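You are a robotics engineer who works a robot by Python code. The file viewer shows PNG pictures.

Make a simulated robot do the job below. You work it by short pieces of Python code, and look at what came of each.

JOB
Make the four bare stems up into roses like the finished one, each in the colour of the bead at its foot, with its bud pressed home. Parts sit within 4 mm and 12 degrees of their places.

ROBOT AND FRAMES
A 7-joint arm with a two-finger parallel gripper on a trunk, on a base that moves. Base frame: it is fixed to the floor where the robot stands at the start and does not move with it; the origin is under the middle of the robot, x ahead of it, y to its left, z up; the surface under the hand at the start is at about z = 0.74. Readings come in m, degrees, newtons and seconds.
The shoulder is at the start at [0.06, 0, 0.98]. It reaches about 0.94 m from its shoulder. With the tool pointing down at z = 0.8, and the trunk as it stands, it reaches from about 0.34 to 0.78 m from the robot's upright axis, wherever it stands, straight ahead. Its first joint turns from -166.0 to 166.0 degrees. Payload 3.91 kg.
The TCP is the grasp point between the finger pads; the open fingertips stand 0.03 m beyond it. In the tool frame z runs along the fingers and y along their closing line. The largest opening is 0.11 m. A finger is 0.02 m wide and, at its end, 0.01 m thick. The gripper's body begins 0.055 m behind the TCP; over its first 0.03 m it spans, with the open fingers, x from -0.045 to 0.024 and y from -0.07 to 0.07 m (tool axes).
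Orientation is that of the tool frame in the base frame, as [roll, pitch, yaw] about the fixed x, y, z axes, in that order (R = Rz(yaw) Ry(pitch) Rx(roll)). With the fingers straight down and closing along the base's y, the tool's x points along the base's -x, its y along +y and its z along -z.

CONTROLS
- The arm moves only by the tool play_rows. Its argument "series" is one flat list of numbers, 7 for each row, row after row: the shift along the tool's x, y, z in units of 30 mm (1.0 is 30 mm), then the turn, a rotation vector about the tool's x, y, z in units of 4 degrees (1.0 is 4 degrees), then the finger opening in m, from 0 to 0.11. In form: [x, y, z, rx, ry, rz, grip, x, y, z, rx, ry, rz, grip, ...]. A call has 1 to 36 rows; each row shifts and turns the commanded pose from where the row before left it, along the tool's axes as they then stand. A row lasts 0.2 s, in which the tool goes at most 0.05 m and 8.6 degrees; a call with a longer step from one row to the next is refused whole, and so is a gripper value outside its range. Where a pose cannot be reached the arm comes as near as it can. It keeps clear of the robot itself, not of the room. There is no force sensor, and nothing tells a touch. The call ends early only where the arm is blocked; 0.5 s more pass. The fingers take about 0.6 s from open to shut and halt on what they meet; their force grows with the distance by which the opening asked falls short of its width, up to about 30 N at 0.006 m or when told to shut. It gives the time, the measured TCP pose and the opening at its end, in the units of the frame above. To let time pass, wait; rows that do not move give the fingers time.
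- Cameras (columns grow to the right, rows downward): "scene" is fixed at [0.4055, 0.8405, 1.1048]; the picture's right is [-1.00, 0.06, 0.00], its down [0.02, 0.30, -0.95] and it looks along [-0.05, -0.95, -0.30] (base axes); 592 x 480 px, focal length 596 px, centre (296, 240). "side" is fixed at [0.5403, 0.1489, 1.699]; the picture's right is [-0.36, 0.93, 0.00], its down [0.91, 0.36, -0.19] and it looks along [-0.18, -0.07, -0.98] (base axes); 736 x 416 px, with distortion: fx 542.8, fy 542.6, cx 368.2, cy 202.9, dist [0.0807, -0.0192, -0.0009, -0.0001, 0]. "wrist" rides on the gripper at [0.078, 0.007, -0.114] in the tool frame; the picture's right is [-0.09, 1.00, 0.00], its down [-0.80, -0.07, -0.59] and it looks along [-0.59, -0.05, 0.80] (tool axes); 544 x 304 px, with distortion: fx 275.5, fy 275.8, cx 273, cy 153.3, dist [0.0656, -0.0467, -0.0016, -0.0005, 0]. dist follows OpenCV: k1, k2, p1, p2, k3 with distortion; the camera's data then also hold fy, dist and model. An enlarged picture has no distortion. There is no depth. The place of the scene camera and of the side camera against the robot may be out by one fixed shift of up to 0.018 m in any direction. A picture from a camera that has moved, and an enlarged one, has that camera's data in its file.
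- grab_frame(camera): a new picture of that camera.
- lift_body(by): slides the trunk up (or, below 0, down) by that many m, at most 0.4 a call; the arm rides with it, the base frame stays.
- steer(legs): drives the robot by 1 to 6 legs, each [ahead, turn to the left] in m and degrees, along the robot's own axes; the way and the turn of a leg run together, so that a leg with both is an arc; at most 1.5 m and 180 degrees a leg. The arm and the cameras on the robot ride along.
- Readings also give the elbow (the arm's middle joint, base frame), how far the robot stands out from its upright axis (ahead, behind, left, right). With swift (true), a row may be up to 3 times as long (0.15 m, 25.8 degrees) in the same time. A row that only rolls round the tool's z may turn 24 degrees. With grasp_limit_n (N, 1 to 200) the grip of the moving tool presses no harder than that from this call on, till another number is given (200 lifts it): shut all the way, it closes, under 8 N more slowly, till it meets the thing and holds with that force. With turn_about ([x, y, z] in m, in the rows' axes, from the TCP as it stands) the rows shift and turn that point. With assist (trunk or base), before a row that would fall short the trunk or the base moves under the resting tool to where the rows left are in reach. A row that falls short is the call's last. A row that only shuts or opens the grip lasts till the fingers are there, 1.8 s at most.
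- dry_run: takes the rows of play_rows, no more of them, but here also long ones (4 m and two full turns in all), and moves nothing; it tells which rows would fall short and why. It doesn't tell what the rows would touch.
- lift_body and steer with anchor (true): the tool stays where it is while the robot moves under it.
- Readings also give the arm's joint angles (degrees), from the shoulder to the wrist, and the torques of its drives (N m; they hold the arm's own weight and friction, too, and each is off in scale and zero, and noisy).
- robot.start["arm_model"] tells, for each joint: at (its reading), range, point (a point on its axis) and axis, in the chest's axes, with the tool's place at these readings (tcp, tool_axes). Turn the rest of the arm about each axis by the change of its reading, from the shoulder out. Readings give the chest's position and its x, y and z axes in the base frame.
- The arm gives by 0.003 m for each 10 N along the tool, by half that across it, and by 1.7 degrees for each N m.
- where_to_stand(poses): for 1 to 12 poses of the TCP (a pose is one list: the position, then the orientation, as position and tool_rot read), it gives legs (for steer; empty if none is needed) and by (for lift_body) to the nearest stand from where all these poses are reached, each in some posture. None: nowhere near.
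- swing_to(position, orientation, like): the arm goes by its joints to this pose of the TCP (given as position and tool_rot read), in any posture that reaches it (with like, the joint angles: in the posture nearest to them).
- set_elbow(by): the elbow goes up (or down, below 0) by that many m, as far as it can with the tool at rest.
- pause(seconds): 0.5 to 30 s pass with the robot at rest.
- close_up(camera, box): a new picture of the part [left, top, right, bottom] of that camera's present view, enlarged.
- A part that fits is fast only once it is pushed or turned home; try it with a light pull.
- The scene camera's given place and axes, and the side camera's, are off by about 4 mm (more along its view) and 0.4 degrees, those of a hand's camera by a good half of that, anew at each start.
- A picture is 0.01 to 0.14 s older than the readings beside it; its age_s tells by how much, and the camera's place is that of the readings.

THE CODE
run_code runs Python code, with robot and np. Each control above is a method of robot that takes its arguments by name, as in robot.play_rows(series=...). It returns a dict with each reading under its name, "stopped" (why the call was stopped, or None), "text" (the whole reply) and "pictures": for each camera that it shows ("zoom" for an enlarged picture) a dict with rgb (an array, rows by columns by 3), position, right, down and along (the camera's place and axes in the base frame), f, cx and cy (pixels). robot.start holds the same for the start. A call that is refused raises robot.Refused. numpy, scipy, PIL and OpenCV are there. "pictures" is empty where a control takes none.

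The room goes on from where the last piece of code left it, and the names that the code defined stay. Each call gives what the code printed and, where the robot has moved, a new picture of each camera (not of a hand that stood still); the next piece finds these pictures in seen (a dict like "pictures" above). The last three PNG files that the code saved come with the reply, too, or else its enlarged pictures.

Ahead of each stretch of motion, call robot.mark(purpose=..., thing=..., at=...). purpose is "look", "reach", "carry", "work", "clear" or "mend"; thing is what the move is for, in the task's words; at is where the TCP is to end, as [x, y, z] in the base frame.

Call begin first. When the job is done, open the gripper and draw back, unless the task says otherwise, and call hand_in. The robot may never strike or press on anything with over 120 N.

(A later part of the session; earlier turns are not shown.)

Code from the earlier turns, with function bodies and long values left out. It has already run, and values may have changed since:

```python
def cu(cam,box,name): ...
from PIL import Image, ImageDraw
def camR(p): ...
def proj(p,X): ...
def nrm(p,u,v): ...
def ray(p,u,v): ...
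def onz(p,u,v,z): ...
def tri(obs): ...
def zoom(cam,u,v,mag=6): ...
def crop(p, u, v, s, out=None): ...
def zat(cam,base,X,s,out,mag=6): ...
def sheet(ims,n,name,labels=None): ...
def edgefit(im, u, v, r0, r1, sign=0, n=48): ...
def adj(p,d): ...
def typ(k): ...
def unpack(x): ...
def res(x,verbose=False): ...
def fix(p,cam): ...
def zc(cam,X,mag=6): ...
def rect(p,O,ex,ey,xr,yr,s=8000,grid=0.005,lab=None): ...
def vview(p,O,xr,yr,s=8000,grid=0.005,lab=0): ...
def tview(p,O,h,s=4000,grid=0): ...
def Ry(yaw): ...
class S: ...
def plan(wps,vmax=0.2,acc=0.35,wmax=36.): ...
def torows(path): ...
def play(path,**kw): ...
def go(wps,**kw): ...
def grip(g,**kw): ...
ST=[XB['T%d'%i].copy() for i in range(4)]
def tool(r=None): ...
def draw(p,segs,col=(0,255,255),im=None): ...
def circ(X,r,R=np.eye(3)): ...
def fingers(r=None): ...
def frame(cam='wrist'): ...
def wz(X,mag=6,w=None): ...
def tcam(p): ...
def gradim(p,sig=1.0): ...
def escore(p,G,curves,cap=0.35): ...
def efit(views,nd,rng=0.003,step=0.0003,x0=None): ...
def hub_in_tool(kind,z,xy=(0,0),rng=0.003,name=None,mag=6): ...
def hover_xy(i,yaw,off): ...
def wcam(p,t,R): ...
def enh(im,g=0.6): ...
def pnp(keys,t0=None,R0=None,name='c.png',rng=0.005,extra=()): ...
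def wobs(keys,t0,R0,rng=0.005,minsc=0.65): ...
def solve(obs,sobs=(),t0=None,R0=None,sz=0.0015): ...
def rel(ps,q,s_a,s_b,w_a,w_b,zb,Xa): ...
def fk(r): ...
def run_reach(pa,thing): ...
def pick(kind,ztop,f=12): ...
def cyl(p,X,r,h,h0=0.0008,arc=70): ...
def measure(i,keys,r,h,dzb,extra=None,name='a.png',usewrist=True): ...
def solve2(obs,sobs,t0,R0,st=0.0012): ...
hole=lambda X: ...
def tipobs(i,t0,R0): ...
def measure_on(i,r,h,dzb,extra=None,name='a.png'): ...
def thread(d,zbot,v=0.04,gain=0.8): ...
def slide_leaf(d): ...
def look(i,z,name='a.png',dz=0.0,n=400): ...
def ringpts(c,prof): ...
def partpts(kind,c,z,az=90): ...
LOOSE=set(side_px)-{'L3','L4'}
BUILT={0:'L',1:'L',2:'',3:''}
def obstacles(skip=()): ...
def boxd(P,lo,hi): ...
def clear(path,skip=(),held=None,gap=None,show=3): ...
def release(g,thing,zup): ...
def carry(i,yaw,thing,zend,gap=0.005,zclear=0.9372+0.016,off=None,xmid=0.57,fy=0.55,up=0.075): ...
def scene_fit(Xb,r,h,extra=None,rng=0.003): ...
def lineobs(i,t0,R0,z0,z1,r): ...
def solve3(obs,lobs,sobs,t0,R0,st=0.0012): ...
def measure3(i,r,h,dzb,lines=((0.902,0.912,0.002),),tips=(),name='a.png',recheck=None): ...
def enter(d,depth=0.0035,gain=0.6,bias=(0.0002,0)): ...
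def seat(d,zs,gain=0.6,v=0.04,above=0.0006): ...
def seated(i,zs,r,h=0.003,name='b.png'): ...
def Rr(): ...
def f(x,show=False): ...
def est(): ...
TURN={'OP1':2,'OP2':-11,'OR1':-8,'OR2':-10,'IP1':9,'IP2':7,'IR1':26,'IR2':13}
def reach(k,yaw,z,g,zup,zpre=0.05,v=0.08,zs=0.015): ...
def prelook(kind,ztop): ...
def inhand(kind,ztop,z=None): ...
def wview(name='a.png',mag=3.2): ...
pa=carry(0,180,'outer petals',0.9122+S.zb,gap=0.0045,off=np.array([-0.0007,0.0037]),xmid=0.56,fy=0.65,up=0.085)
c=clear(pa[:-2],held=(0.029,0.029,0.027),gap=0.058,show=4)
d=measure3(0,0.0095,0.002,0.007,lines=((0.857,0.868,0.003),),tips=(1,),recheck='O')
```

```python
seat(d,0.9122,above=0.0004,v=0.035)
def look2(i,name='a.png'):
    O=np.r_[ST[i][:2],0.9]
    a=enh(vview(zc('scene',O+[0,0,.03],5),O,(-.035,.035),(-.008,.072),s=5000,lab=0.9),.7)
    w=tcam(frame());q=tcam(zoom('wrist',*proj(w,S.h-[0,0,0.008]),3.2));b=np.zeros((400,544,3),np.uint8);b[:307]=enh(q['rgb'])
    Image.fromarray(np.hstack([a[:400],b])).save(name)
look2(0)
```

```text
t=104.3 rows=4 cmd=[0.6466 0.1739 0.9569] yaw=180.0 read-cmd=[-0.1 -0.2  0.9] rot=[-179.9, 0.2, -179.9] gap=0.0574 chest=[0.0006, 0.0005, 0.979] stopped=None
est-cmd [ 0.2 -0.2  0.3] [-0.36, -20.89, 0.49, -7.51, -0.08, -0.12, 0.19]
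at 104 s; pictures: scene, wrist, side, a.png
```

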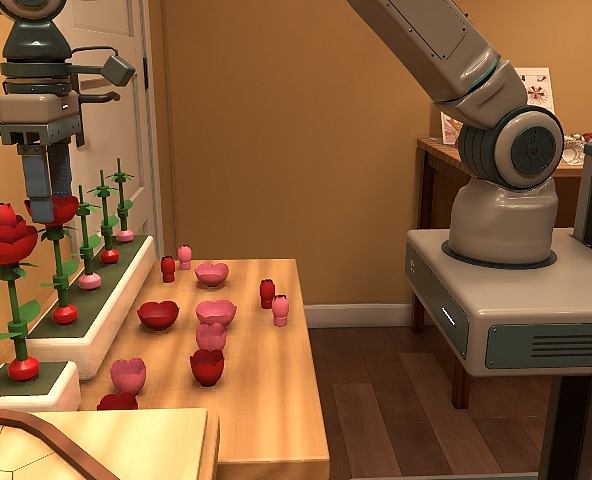

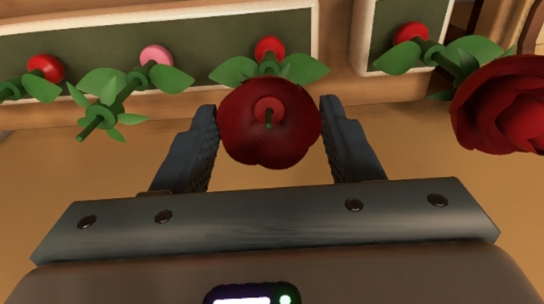

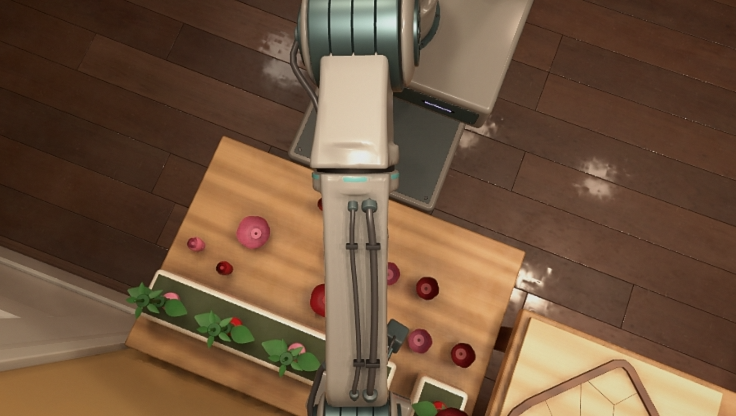

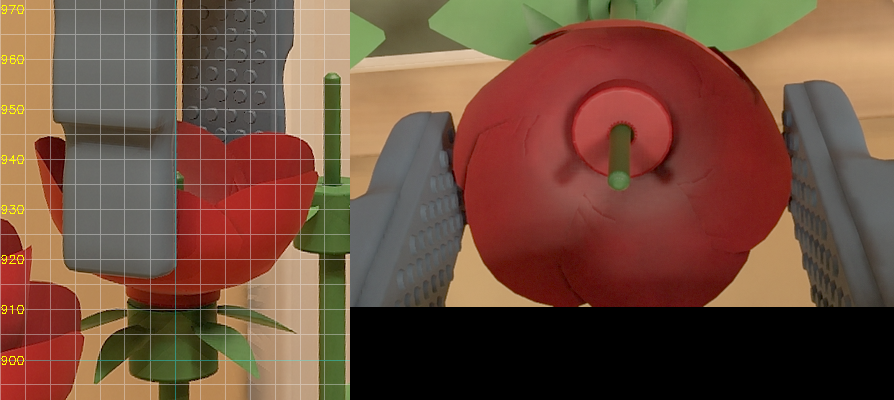

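```python
BUILT[0]='LCO'
release(0.068,'outer petals',0.995)
pa=plan(reach('OP2',180-TURN['OP2'],0.783,0.068,S.p[2]+0.055,zpre=0.07,v=0.07,zs=0.025));c=clear(pa,['OP2',('S',0)],show=3);c2=clear(pa,['OP2'],show=2)
assert c>0.005 and c2>0.003
run_reach(pa,'outer petals');LOOSE.discard('OP2');h0=prelook('O',0.746);print(est()-S.p,S.r['joint torques'])
```

```text
t=104.9 rows=1 cmd=[0.6466 0.1739 0.9569] yaw=180.0 read-cmd=[0.  0.1 0.7] rot=[-179.9, 0.2, -179.9] gap=0.0673 chest=[0.0006, 0.0005, 0.979] stopped=None
clear [(('IP1', 'finger'), np.float64(9.0), 15.0), (('OR1', 'finger'), np.float64(40.3), 15.0), (('S1', 'finger'), np.float64(42.9), 5.75)]
clear [(('S0', 'finger'), np.float64(4.4), 0.0), (('IP1', 'finger'), np.float64(9.0), 15.0)]
t=108.4 rows=15 cmd=[0.4781 0.0766 0.783 ] yaw=191.0 read-cmd=[-1.2 -2.2  1.2] rot=[179.8, 0.3, -168.9] gap=0.0673 chest=[-0.0008, 0.0001, 0.9809] stopped=None
before grip [-0.0003  0.0009  0.0377] 0.69
[-0.00113637 -0.00186091  0.0016571 ] [-0.47, -15.44, 0.05, -4.26, -0.14, -0.12, 0.21]
at 108 s; pictures: scene, wrist, side, a.png
```

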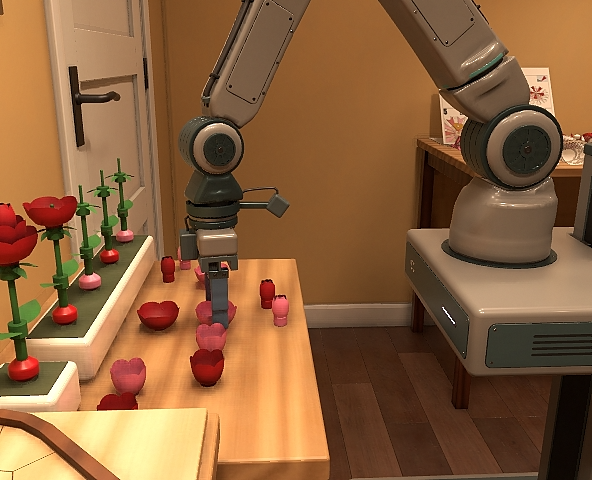

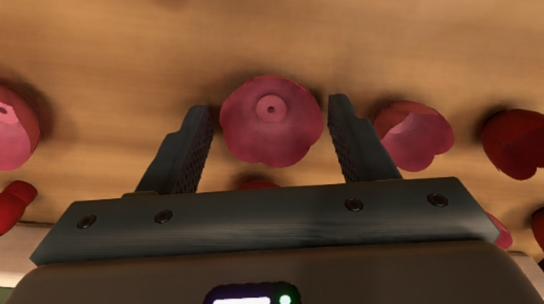

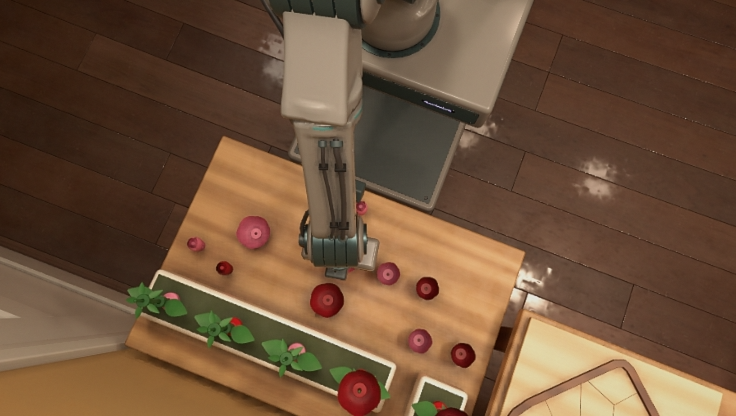

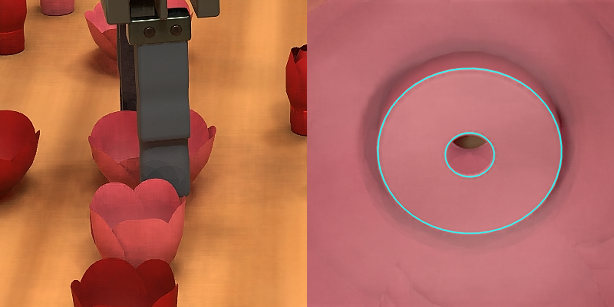

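```python
grip(0.0,grasp_limit_n=9);inhand('O',0.746,z=(est()[2]-0.001+S.p[2]-0.0005)/2);assert 0.055<S.r['finger_gap']<0.06
pa=carry(1,180,'outer petals',0.9122+S.zb,gap=0.0045,off=np.array([-0.0008,0.0038]),xmid=0.555,fy=0.65,up=0.085);c=clear(pa[:-2],held=(0.029,0.029,0.027),gap=0.058,show=4);assert c>0.006
play(pa)
ML=((0.857,0.868,0.003),)
d=measure3(1,0.0095,0.002,0.007,lines=ML,tips=(2,),recheck='O')
```

```text
t=109.7 rows=1 cmd=[0.4781 0.0766 0.783 ] yaw=191.0 read-cmd=[-1.1 -2.   0.9] rot=[179.9, 0.3, -168.9] gap=0.0575 chest=[-0.0008, 0.0001, 0.981] stopped=None
in hand [ 0.     -0.0005  0.037 ] 0.67 zb 0.044
clear [(('IP1', 'finger'), np.float64(14.0), 0.0), (('S1', 'held'), np.float64(18.0), 10.5), (('OR1', 'held'), np.float64(19.1), 0.25), (('IP1', 'held'), np.float64(30.0), 1.75)]
t=112.8 rows=13 cmd=[0.647  0.0662 0.9867] yaw=180.0 read-cmd=[-1.4 -1.   0.2] rot=[-179.9, -0.2, -179.8] gap=0.0575 chest=[-0.0007, 0.0001, 0.9809] stopped=None
shift in hand [0.07 0.03 0.  ] 0.82
by readings [-0.97 -0.88  4.7 ] scene score 0.94
  t-cmd [ 1.1 -4.3 -1.5] rot [ 0.01 -0.01 -0.05] sd [0.2 0.3 0.1] res(sigma) [-0.9 -0.2  0.2  0.3 -0.2]
OFFSET mm [ 0.05 -0.56  3.93]  t-est [ 1.9 -2.6 -2. ]
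at 113 s; pictures: scene, wrist, side, a.png
```

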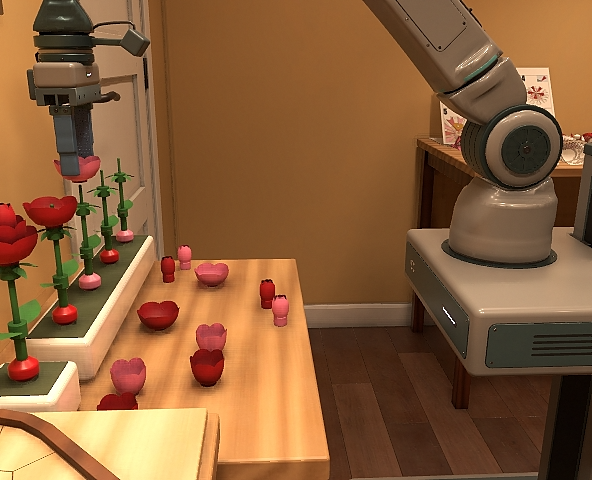

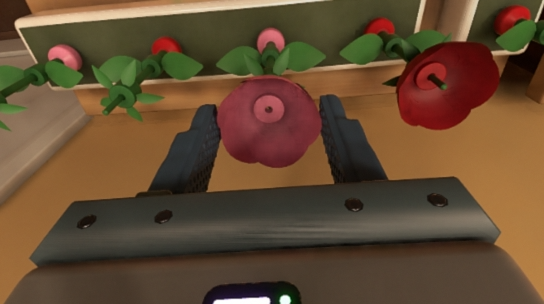

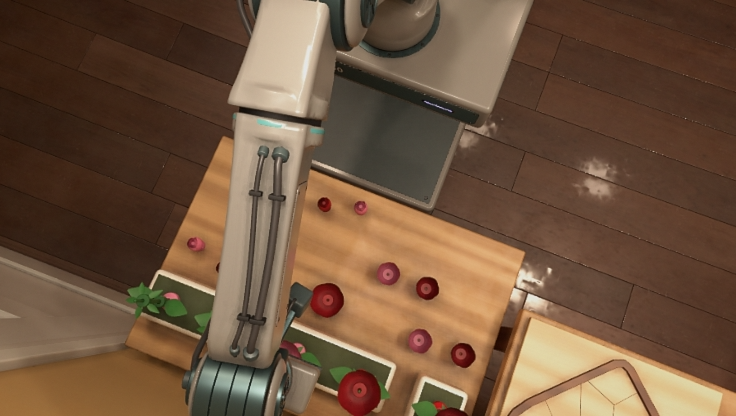

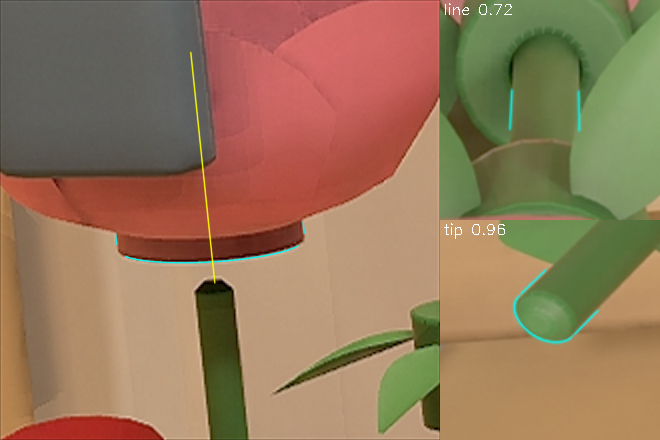

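```python
def put(i,d,kind,r,h,dzb,tips,zs,lines=None,depth=0.0035):
    enter(d,depth=depth,gain=0.65,bias=(0.0001,0))
    d=measure3(i,r,h,dzb,lines=ML if lines is None else lines,tips=tips,recheck=kind,name='c.png');assert d[2]<-depth+0.0015 and np.hypot(*d[:2])<0.0011
    seat(d,zs,above=0.0003,v=0.035);look2(i,'b.png')
put(1,d,'O',0.0095,0.002,0.007,(2,),0.9122)
BUILT[1]='LCO'
```

```text
t=113.7 rows=3 cmd=[0.6471 0.0665 0.9793] yaw=180.0 read-cmd=[-1.9 -1.2 -0.4] rot=[-179.9, -0.2, -179.8] gap=0.0575 chest=[-0.0007, 0.0001, 0.9809] stopped=None
shift in hand [-0.15  0.01  0.  ] 0.84
by readings [-1.32  0.11 -3.63] scene score 0.87
  t-cmd [ 0.8 -3.9 -1.8] rot [ 0.02 -0.01 -0.07] sd [0.2 0.3 0.1] res(sigma) [-0.5 -0.5  0.1  0.4 -0.1]
OFFSET mm [-0.03  0.32 -3.81]  t-est [ 2.1 -2.7 -1.4]
t=114.8 rows=4 cmd=[0.6471 0.0664 0.9584] yaw=180.0 read-cmd=[ 0.4 -0.8 -0.3] rot=[-179.9, -0.2, -179.8] gap=0.0575 chest=[-0.0006, 0.0001, 0.9809] stopped=None
est-cmd [-0.5 -0.3 -0.5] [-0.39, -20.25, 0.17, -7.55, -0.14, -0.09, 0.2]
at 115 s; pictures: scene, wrist, side, c.png, b.png
```

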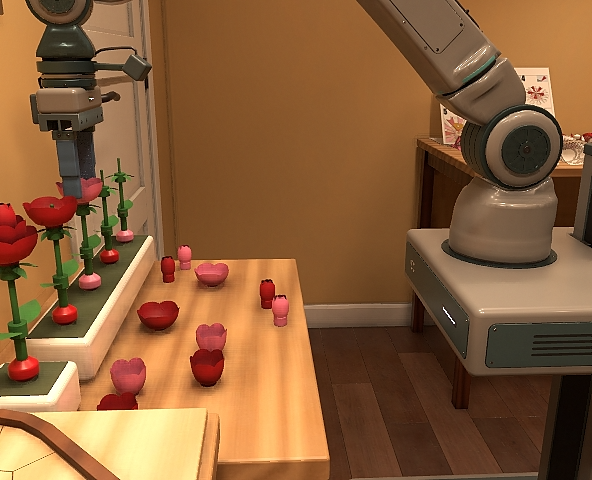

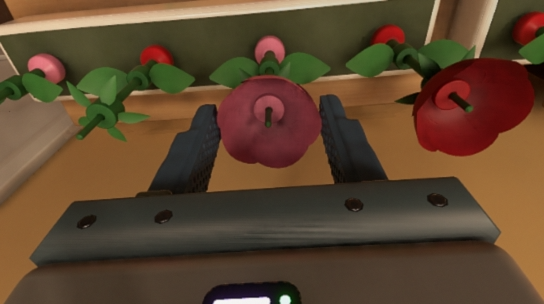

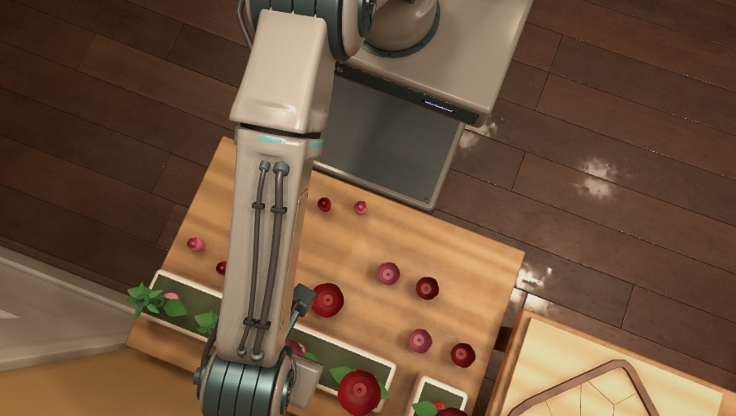

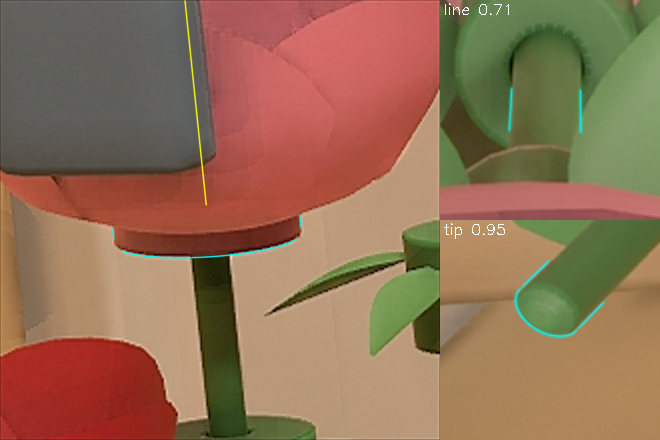

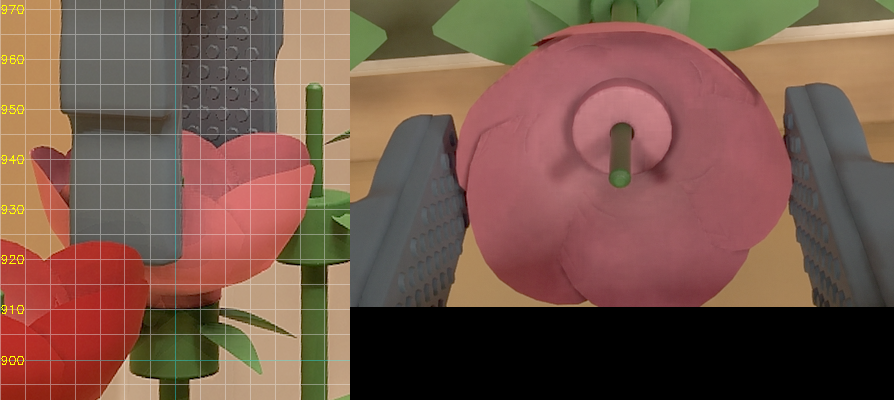

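```python
release(0.068,'outer petals',0.995)
pa=plan(reach('OR1',180-TURN['OR1'],0.783,0.068,S.p[2]+0.04,zpre=0.16,v=0.07,zs=0.025));c=clear(pa,['OR1',('S',1)],show=3);c2=clear(pa,['OR1'],show=3)
assert c>0.005 and c2>0.003
run_reach(pa,'outer petals');LOOSE.discard('OR1');h0=prelook('O',0.746);print(est()-S.p,S.r['joint torques'])
```

```text
t=115.4 rows=1 cmd=[0.6471 0.0664 0.9584] yaw=180.0 read-cmd=[ 0.4 -0.7 -0.4] rot=[-179.9, -0.2, -179.8] gap=0.0678 chest=[-0.0007, 0.0001, 0.9809] stopped=None
clear [(('S0', 'finger'), np.float64(29.7), 0.0), (('planter', 'finger'), np.float64(31.4), 11.5), (('S0', 'body'), np.float64(41.0), 9.25)]
clear [(('S1', 'finger'), np.float64(4.0), 0.0), (('S1', 'body'), np.float64(13.9), 8.0), (('S0', 'finger'), np.float64(29.7), 0.0)]
t=118.5 rows=13 cmd=[0.5561 0.0766 0.783 ] yaw=188.0 read-cmd=[ 0.2 -0.5 -0.5] rot=[-179.8, -0.2, -172.0] gap=0.0678 chest=[-0.0007, 0.0001, 0.9805] stopped=None
before grip [-0.0006  0.      0.0361] 0.77
[-0.0005685  -0.00068163  0.00010359] [0.37, -18.63, 0.51, -4.92, -0.01, 0.04, 0.13]
at 118 s; pictures: scene, wrist, side, a.png
```

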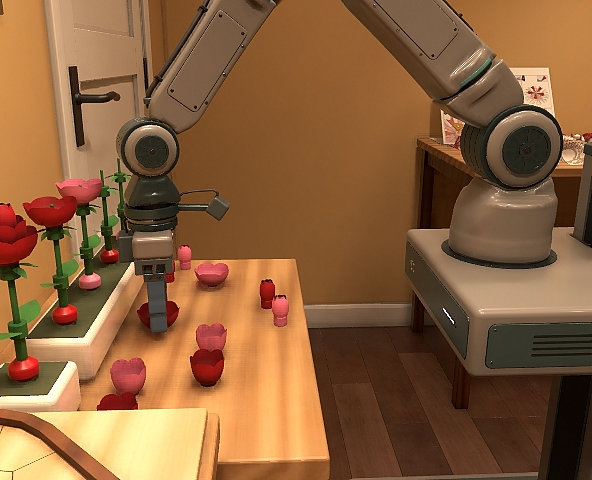

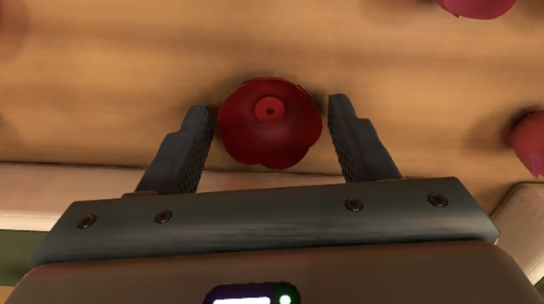

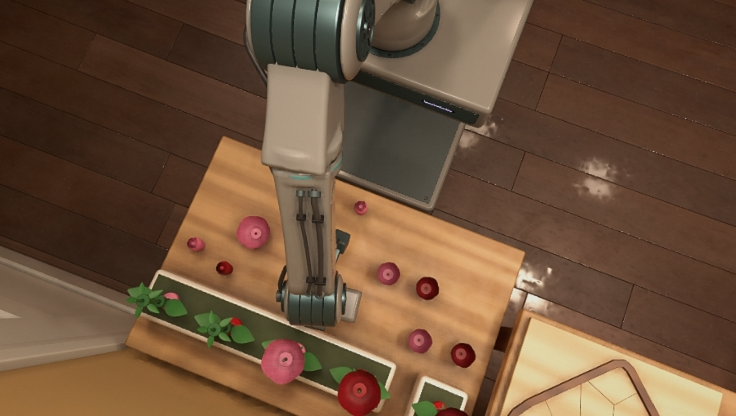

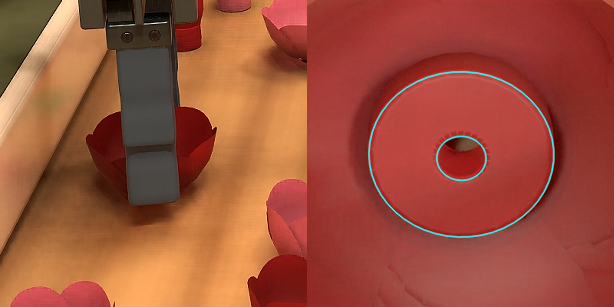

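```python
grip(0.0,grasp_limit_n=9);inhand('O',0.746,z=(est()[2]-0.001+S.p[2]-0.0005)/2);assert 0.055<S.r['finger_gap']<0.06
pa=carry(2,180,'outer petals',0.9122+S.zb,gap=0.0048,off=np.array([-0.0008,0.0039]),xmid=0.555,fy=0.7,up=0.085);c=clear(pa[:-2],held=(0.029,0.029,0.027),gap=0.058,show=4);assert c>0.006
play(pa)
d=measure3(2,0.0095,0.002,0.007,lines=ML,tips=(3,),recheck='O')
```

```text
t=119.4 rows=1 cmd=[0.5561 0.0766 0.783 ] yaw=188.0 read-cmd=[ 0.2 -0.5 -0.7] rot=[-179.8, -0.2, -172.0] gap=0.0576 chest=[-0.0007, 0.0001, 0.9805] stopped=None
in hand [-0.0008 -0.0003  0.0363] 0.76 zb 0.0433
clear [(('S1', 'body'), np.float64(14.0), 3.0), (('planter', 'held'), np.float64(16.6), 0.0), (('S2', 'held'), np.float64(18.0), 10.5), (('planter', 'finger'), np.float64(32.1), 0.0)]
t=122.5 rows=13 cmd=[ 0.6461 -0.042   0.9863] yaw=180.0 read-cmd=[-1.7 -1.3  0.1] rot=[179.9, -0.2, -179.8] gap=0.0576 chest=[-0.0008, 0.0, 0.9805] stopped=None
shift in hand [ 0.13 -0.04  0.  ] 0.82
by readings [-1.35 -0.52  4.67] scene score 0.99
  t-cmd [ 0.1 -4.2 -1.5] rot [-0.01 -0.    0.05] sd [0.2 0.3 0.1] res(sigma) [ 0.7  0.2 -0.1 -0.2  0.1]
OFFSET mm [-0.78 -0.18  4.29]  t-est [ 1.4 -2.6 -1.6]
at 122 s; pictures: scene, wrist, side, a.png
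```

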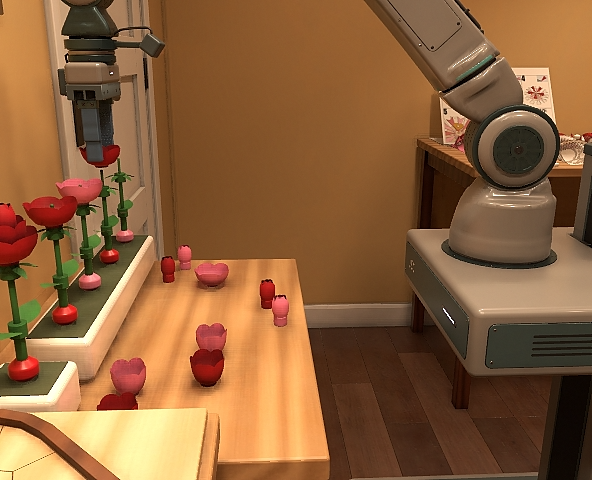

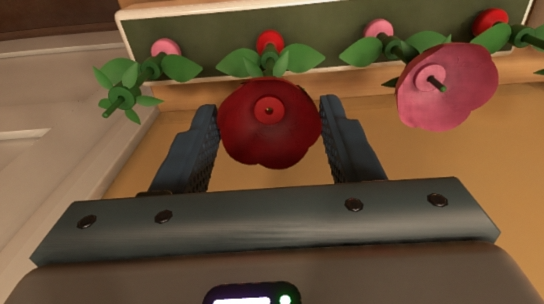

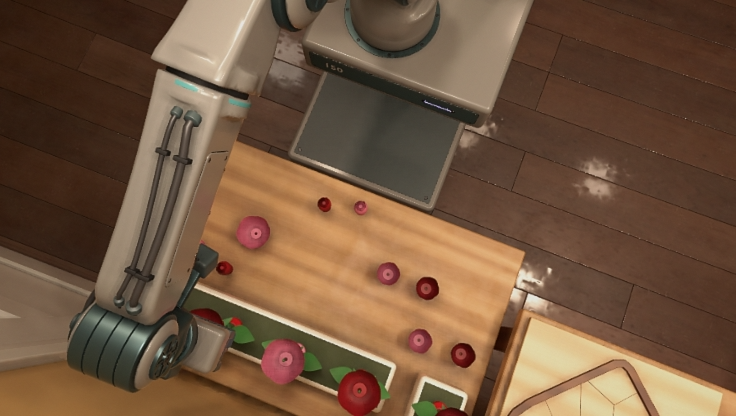

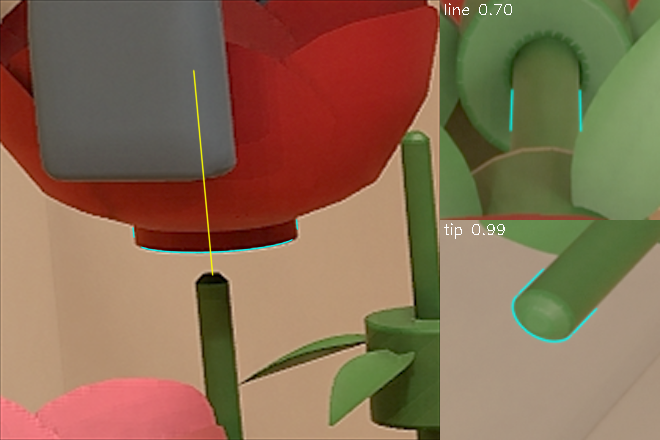

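```python
put(2,d,'O',0.0095,0.002,0.007,(3,),0.9122)
BUILT[2]='LCO'
```

```text
t=123.3 rows=3 cmd=[ 0.6467 -0.0419  0.9785] yaw=180.0 read-cmd=[-0.5 -2.  -0.4] rot=[180.0, -0.1, -179.8] gap=0.0576 chest=[-0.0006, 0.0001, 0.9805] stopped=None
shift in hand [ 0.35 -0.03  0.  ] 0.82
by readings [ 0.47 -0.02 -3.06] scene score 0.95
  t-cmd [ 0.8 -4.5 -0.8] rot [-0.03  0.    0.1 ] sd [0.2 0.3 0.1] res(sigma) [ 0.9  0.6 -0.2 -0.4  0.1]
OFFSET mm [ 0.56 -0.22 -2.82]  t-est [ 1.  -3.1 -1. ]
t=124.6 rows=5 cmd=[ 0.6464 -0.0418  0.9566] yaw=180.0 read-cmd=[ 0.5 -0.6  0.9] rot=[180.0, -0.1, -179.8] gap=0.0576 chest=[-0.0007, 0.0, 0.9808] stopped=None
est-cmd [ 0.2 -0.9  1.2] [0.09, -19.96, 0.16, -7.38, -0.1, -0.12, 0.17]
at 125 s; pictures: scene, wrist, side, c.png, b.png
```

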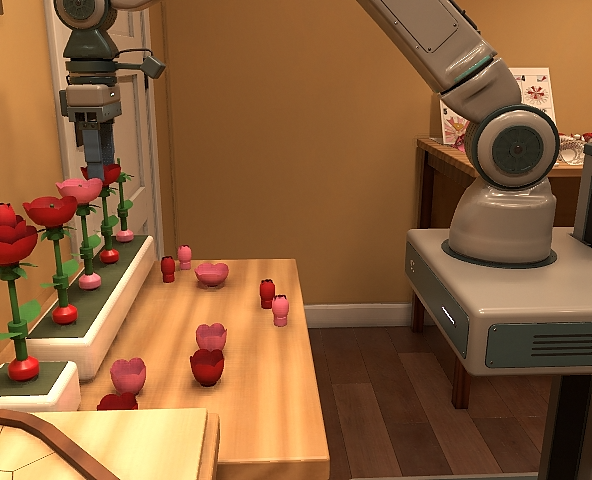

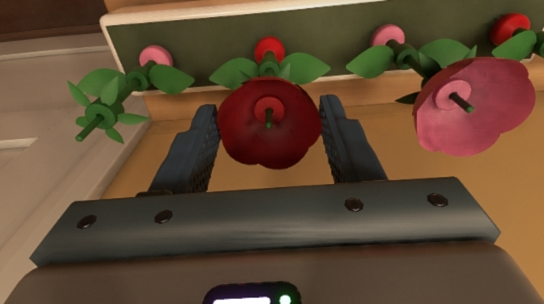

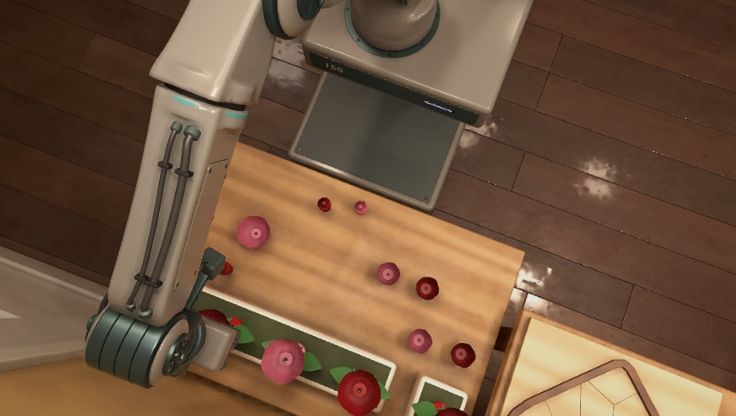

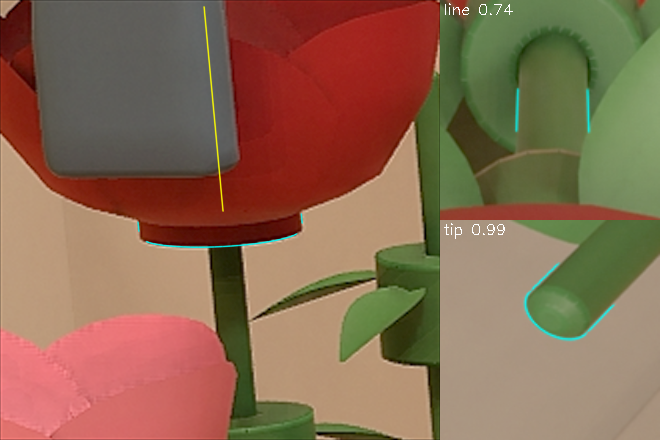

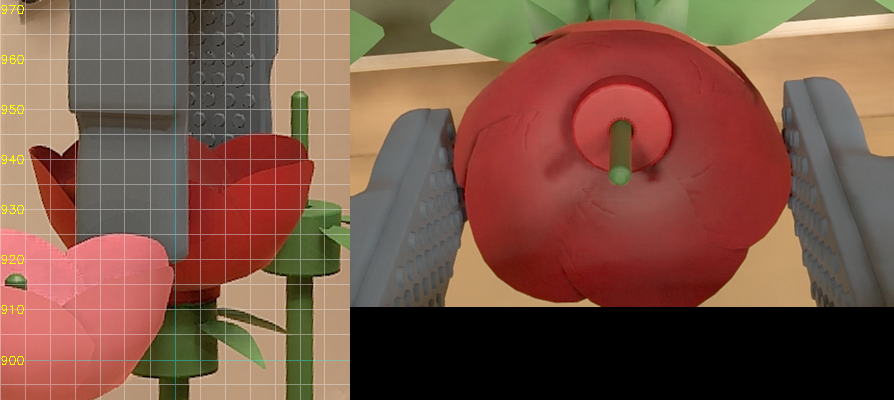

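```python
release(0.068,'outer petals',0.995)
pa=plan(reach('OP1',180-TURN['OP1'],0.783,0.068,S.p[2]+0.05,zpre=0.08,v=0.07,zs=0.025));c=clear(pa,['OP1',('S',2)],show=3);c2=clear(pa,['OP1'],show=3)
assert c>0.005 and c2>0.003
run_reach(pa,'outer petals');LOOSE.discard('OP1');h0=prelook('O',0.746);print(est()-S.p,S.r['joint torques'])
```

```text
t=125.2 rows=1 cmd=[ 0.6464 -0.0418  0.9566] yaw=180.0 read-cmd=[ 0.5 -0.6  0.8] rot=[180.0, -0.1, -179.8] gap=0.0674 chest=[-0.0007, 0.0001, 0.9808] stopped=None
clear [(('S1', 'finger'), np.float64(29.4), 0.0), (('S3', 'finger'), np.float64(44.2), 0.0), (('BP1', 'finger'), np.float64(45.3), 14.0)]
clear [(('S2', 'finger'), np.float64(4.0), 0.0), (('S1', 'finger'), np.float64(29.4), 0.0), (('S3', 'finger'), np.float64(44.2), 0.0)]
t=128.4 rows=14 cmd=[ 0.4961 -0.0836  0.783 ] yaw=178.0 read-cmd=[-0.3 -0.5 -0.5] rot=[179.7, -0.2, 177.8] gap=0.0674 chest=[-0.0005, 0.0, 0.9808] stopped=None
before grip [ 0.0003 -0.0003  0.0361] 0.67
[-2.88675522e-04 -7.02804664e-04  7.14248444e-05] [-0.37, -16.59, -0.38, -4.88, -0.17, -0.09, 0.19]
at 128 s; pictures: scene, wrist, side, a.png
```

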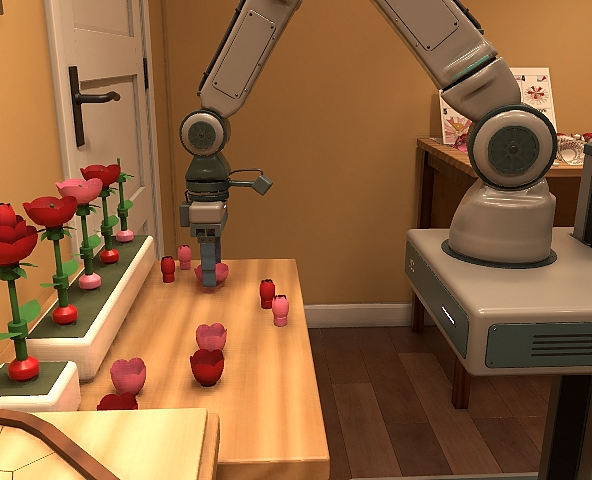

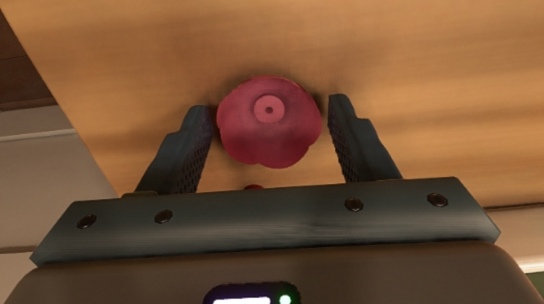

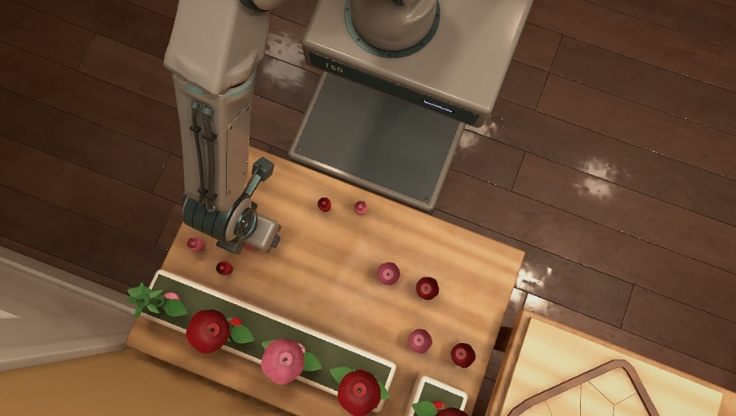

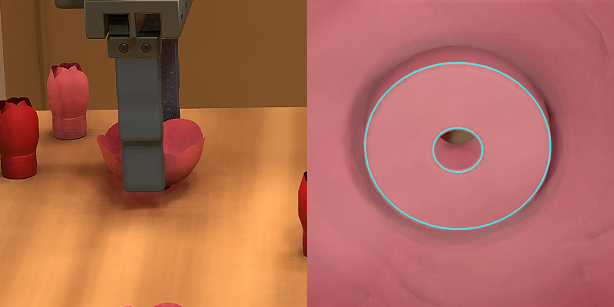

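```python
grip(0.0,grasp_limit_n=9);inhand('O',0.746,z=(est()[2]-0.001+S.p[2]-0.0005)/2);assert 0.055<S.r['finger_gap']<0.06
pa=carry(3,180,'outer petals',0.9122+S.zb,gap=0.0048,off=np.array([-0.0007,0.0037]),xmid=0.56,fy=0.65,up=0.085);c=clear(pa[:-2],held=(0.029,0.029,0.027),gap=0.058,show=4);assert c>0.006
play(pa)
d=measure3(3,0.0095,0.002,0.007,lines=ML,tips=(2,),recheck='O')
```

```text
t=129.5 rows=1 cmd=[ 0.4961 -0.0836  0.783 ] yaw=178.0 read-cmd=[-0.6 -0.4 -0.4] rot=[179.8, 0.2, 177.9] gap=0.0577 chest=[-0.0007, 0.0, 0.9808] stopped=None
in hand [ 0.0003 -0.0005  0.0362] 0.67 zb 0.0432
clear [(('S3', 'held'), np.float64(18.0), 10.75), (('BR1', 'held'), np.float64(33.7), 0.0), (('S3', 'finger'), np.float64(38.2), 10.75), (('S2', 'held'), np.float64(41.8), 9.5)]
t=132.6 rows=13 cmd=[ 0.6474 -0.1502  0.9862] yaw=180.0 read-cmd=[-1.8 -1.1  0.3] rot=[179.8, 0.2, 179.9] gap=0.0576 chest=[0.0001, -0.0011, 0.9798] stopped=None
shift in hand [0.08 0.06 0.  ] 0.84
by readings [-1.46 -1.41  5.03] scene score 0.93
  t-cmd [-0.7 -4.3 -1. ] rot [-0.02  0.    0.06] sd [0.2 0.2 0.1] res(sigma) [-0.  -0.7  0.   0.3  0.1]
OFFSET mm [-1.28 -0.46  4.8 ]  t-est [ 1.  -1.9 -1.4]
at 133 s; pictures: scene, wrist, side, a.png
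```

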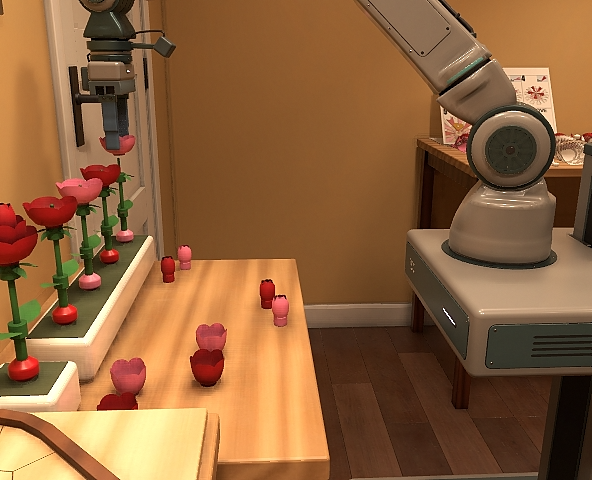

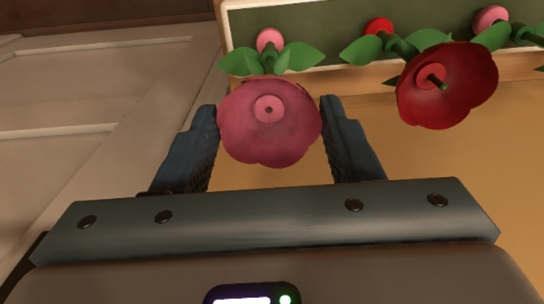

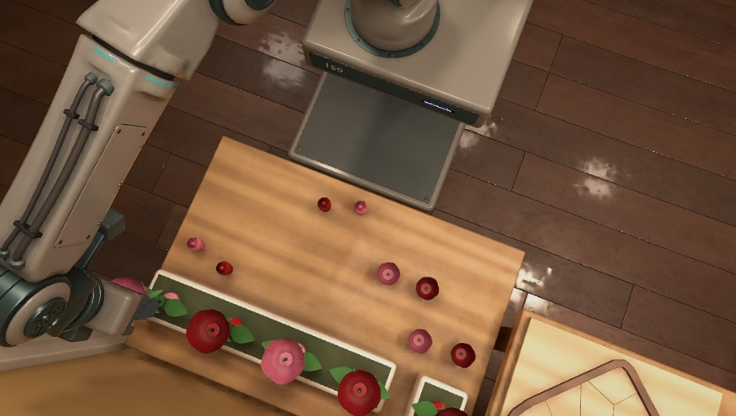

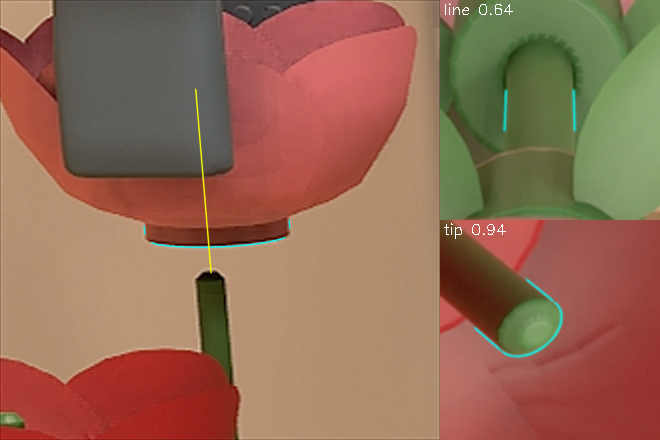

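```python
put(3,d,'O',0.0095,0.002,0.007,(2,),0.9122)
BUILT[3]='LCO'
```

```text
t=133.6 rows=3 cmd=[ 0.6484 -0.1499  0.9779] yaw=180.0 read-cmd=[ 0.  -1.9  0.7] rot=[179.8, 0.2, 179.9] gap=0.0576 chest=[0.0003, -0.0012, 0.9798] stopped=None
shift in hand [0.23 0.08 0.  ] 0.83
by readings [ 1.41 -0.67 -3.18] scene score 0.87
  t-cmd [ 0.3 -4.3 -1.1] rot [-0.   -0.    0.03] sd [0.2 0.2 0.1] res(sigma) [-0.5 -0.5  0.2  0.1  0.2]
OFFSET mm [ 0.65 -0.07 -3.68]  t-est [ 0.1 -2.3 -1.7]
t=134.6 rows=4 cmd=[ 0.648  -0.1498  0.9569] yaw=180.0 read-cmd=[-2.  -2.1  1.8] rot=[179.8, 0.2, 179.9] gap=0.0576 chest=[0.0002, -0.0012, 0.9798] stopped=None
est-cmd [-1.  -2.3  1.3] [-0.06, -20.87, 0.06, -7.47, -0.13, -0.14, 0.17]
at 135 s; pictures: scene, wrist, side, c.png, b.png
```

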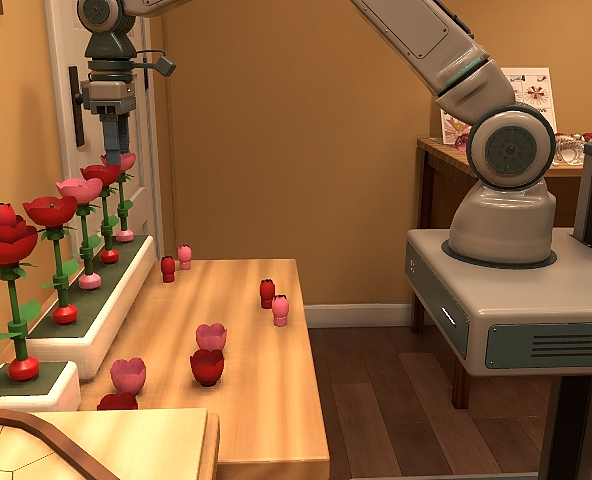

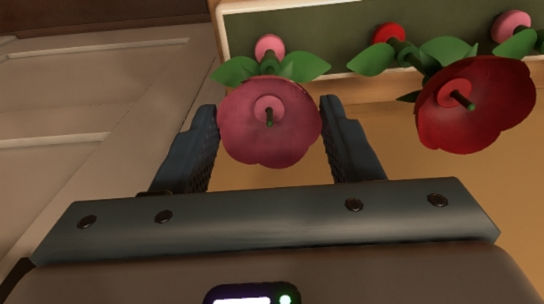

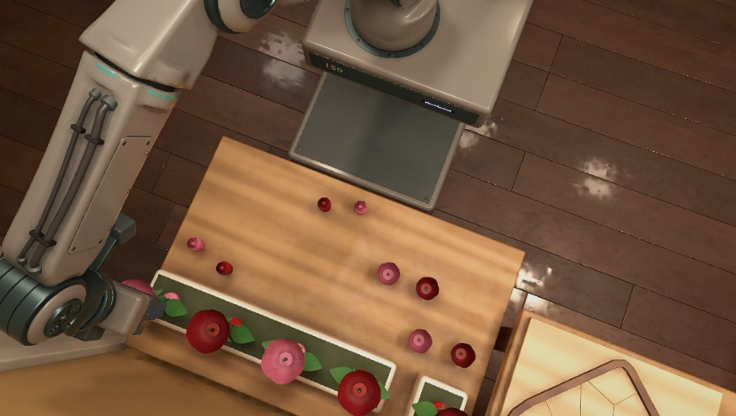

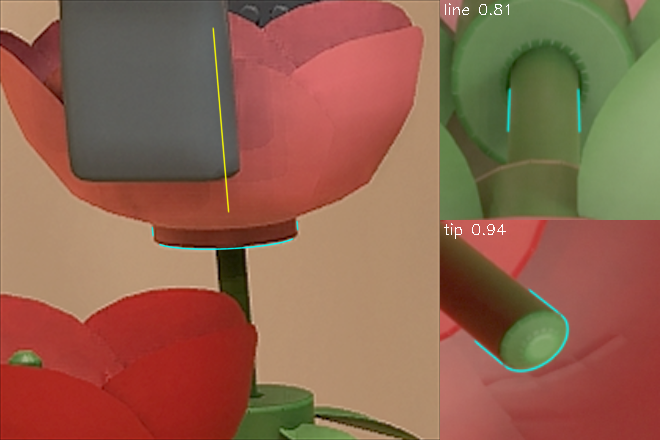

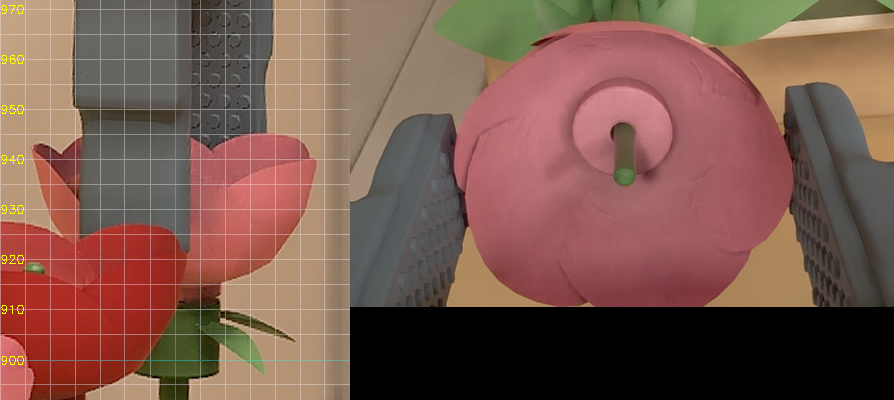

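```python
release(0.068,'outer petals',0.995)
pa=plan(reach('IP1',180-TURN['IP1'],0.7935,0.052,S.p[2]+0.06,zpre=0.06,v=0.07,zs=0.025));c=clear(pa,['IP1',('S',3)],show=3);c2=clear(pa,['IP1'],show=3)
assert c>0.005 and c2>0.003
run_reach(pa,'inner petals');LOOSE.discard('IP1');h0=prelook('I',0.746);print(est()-S.p,S.r['joint torques'])
```

```text
t=135.2 rows=1 cmd=[ 0.648  -0.1498  0.9569] yaw=180.0 read-cmd=[-1.9 -2.2  1.7] rot=[179.8, 0.2, 179.9] gap=0.0676 chest=[0.0002, -0.0012, 0.9798] stopped=None
clear [(('IR1', 'finger'), np.float64(12.3), 18.0), (('S2', 'finger'), np.float64(12.8), 6.25), (('S1', 'finger'), np.float64(41.0), 8.0)]
clear [(('S3', 'finger'), np.float64(4.0), 0.0), (('IR1', 'finger'), np.float64(12.3), 18.0), (('S2', 'finger'), np.float64(12.8), 6.25)]
t=139.2 rows=18 cmd=[0.4782 0.1567 0.7935] yaw=171.0 read-cmd=[-2.4 -1.9 -1. ] rot=[-179.8, -0.1, 171.1] gap=0.0518 chest=[0.0001, -0.0011, 0.9798] stopped=None
before grip [-0.0009  0.0008  0.0455] 0.6
[-0.00180574 -0.00247885 -0.00100298] [-0.13, -16.7, -0.01, -4.66, -0.13, -0.11, 0.19]
at 139 s; pictures: scene, wrist, side, a.png
```

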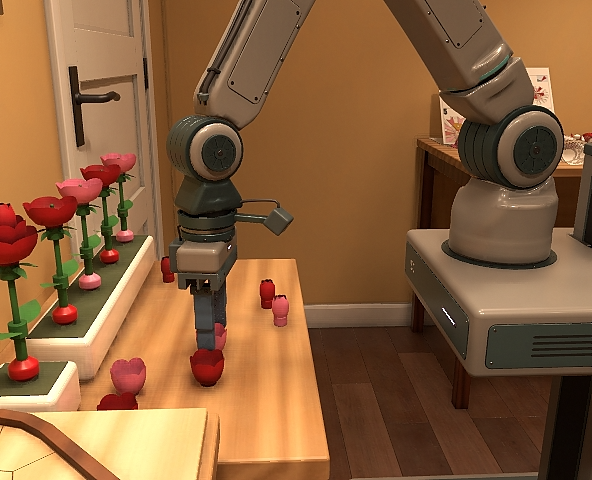

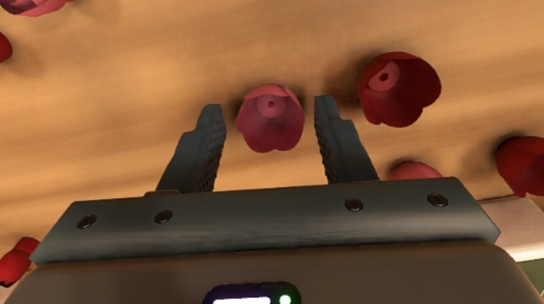

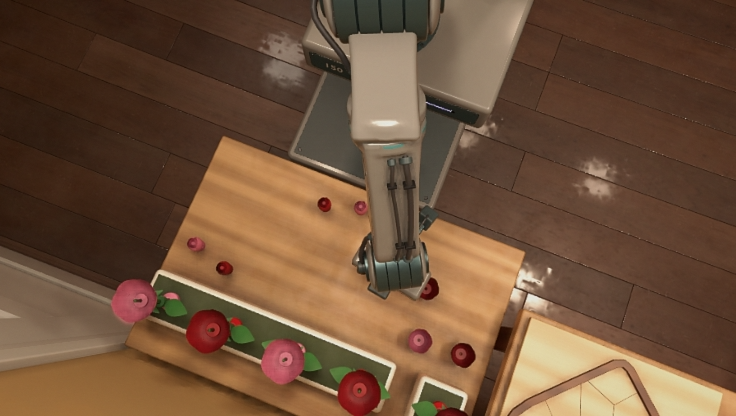

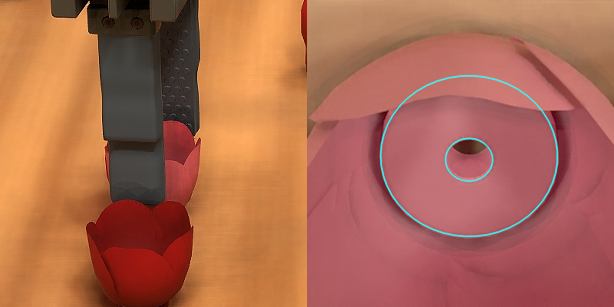

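```python
def beadobs(i,t0,R0):
    X=np.r_[ST[i][:2],0.802];w=wcam(frame(),t0,R0);q=wcam(zoom('wrist',*proj(w,X),6),t0,R0);q=crop(q,*proj(q,X),100)
    d=q['position']-X;a0=np.arctan2(d[1],d[0]);n=np.array([-np.sin(a0),np.cos(a0),0]);m=np.array([np.cos(a0),np.sin(a0),0])
    def fn(x):
        Y=X+n*x[0]+m*x[1];a=a0+np.radians(np.linspace(-75,75,40))
        return [Y+np.stack([.0139*np.cos(a),.0139*np.sin(a),0*a-0.0035],1)]
    x,sc=efit([(q,fn)],2,0.003,step=0.0003)
    uv=proj(q,X+n*x[0]);tg=proj(q,X+n*x[0]+[0,0,.001])-uv;nn=np.array([tg[1],-tg[0]])/np.linalg.norm(tg)
    return (q,X,uv,nn),sc,draw(q,fn(x),im=enh(q['rgb']))
_lineobs=lineobs
def lineobs(i,t0,R0,*l): return beadobs(i,t0,R0) if l[0]=='bead' else _lineobs(i,t0,R0,*l)
BL=(('bead',),)
grip(0.0,grasp_limit_n=9);inhand('I',0.746,z=(est()[2]-0.001+S.p[2]-0.0005)/2);assert 0.036<S.r['finger_gap']<0.043
pa=carry(3,180,'inner petals',0.9192+S.zb,gap=0.0055,zclear=0.957,off=np.array([-0.0004,0.0039]),xmid=0.565,fy=0.7,up=0.085);c=clear(pa[:-2],held=(0.02,0.02,0.035),gap=0.04,show=4);assert c>0.006
play(pa)
d=measure3(3,0.0095,0.002,0.007,lines=BL,tips=(2,),recheck='I')
```

```text
t=140.6 rows=1 cmd=[0.4782 0.1567 0.7935] yaw=171.0 read-cmd=[-2.3 -1.5 -0.6] rot=[-179.8, -0.1, 171.1] gap=0.0376 chest=[0.0001, -0.0011, 0.9798] stopped=None
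in hand [-0.0011 -0.0004  0.0464] 0.61 zb 0.0534
clear [(('IR1', 'finger'), np.float64(16.3), 0.0), (('S3', 'held'), np.float64(19.6), 15.0), (('S2', 'held'), np.float64(23.8), 12.5), (('IR1', 'held'), np.float64(28.4), 1.25)]
t=144.5 rows=17 cmd=[ 0.6463 -0.15    0.9971] yaw=180.0 read-cmd=[-1.  -3.3  1.4] rot=[179.9, -0.2, 179.8] gap=0.0374 chest=[0.0002, -0.0012, 0.9801] stopped=None
shift in hand [0.29 0.11 0.  ] 0.62
by readings [-0.82 -2.18  6.16] scene score 0.7
  t-cmd [-0.3 -5.8  0.8] rot [ 0.04 -0.01  0.08] sd [0.2 0.4 0.2] res(sigma) [-2.2 -2.9  0.4  0.3  0.6]
OFFSET mm [-0.89 -1.78  7.21]  t-est [ 0.8 -2.5 -0.1]
at 144 s; pictures: scene, wrist, side, a.png
```

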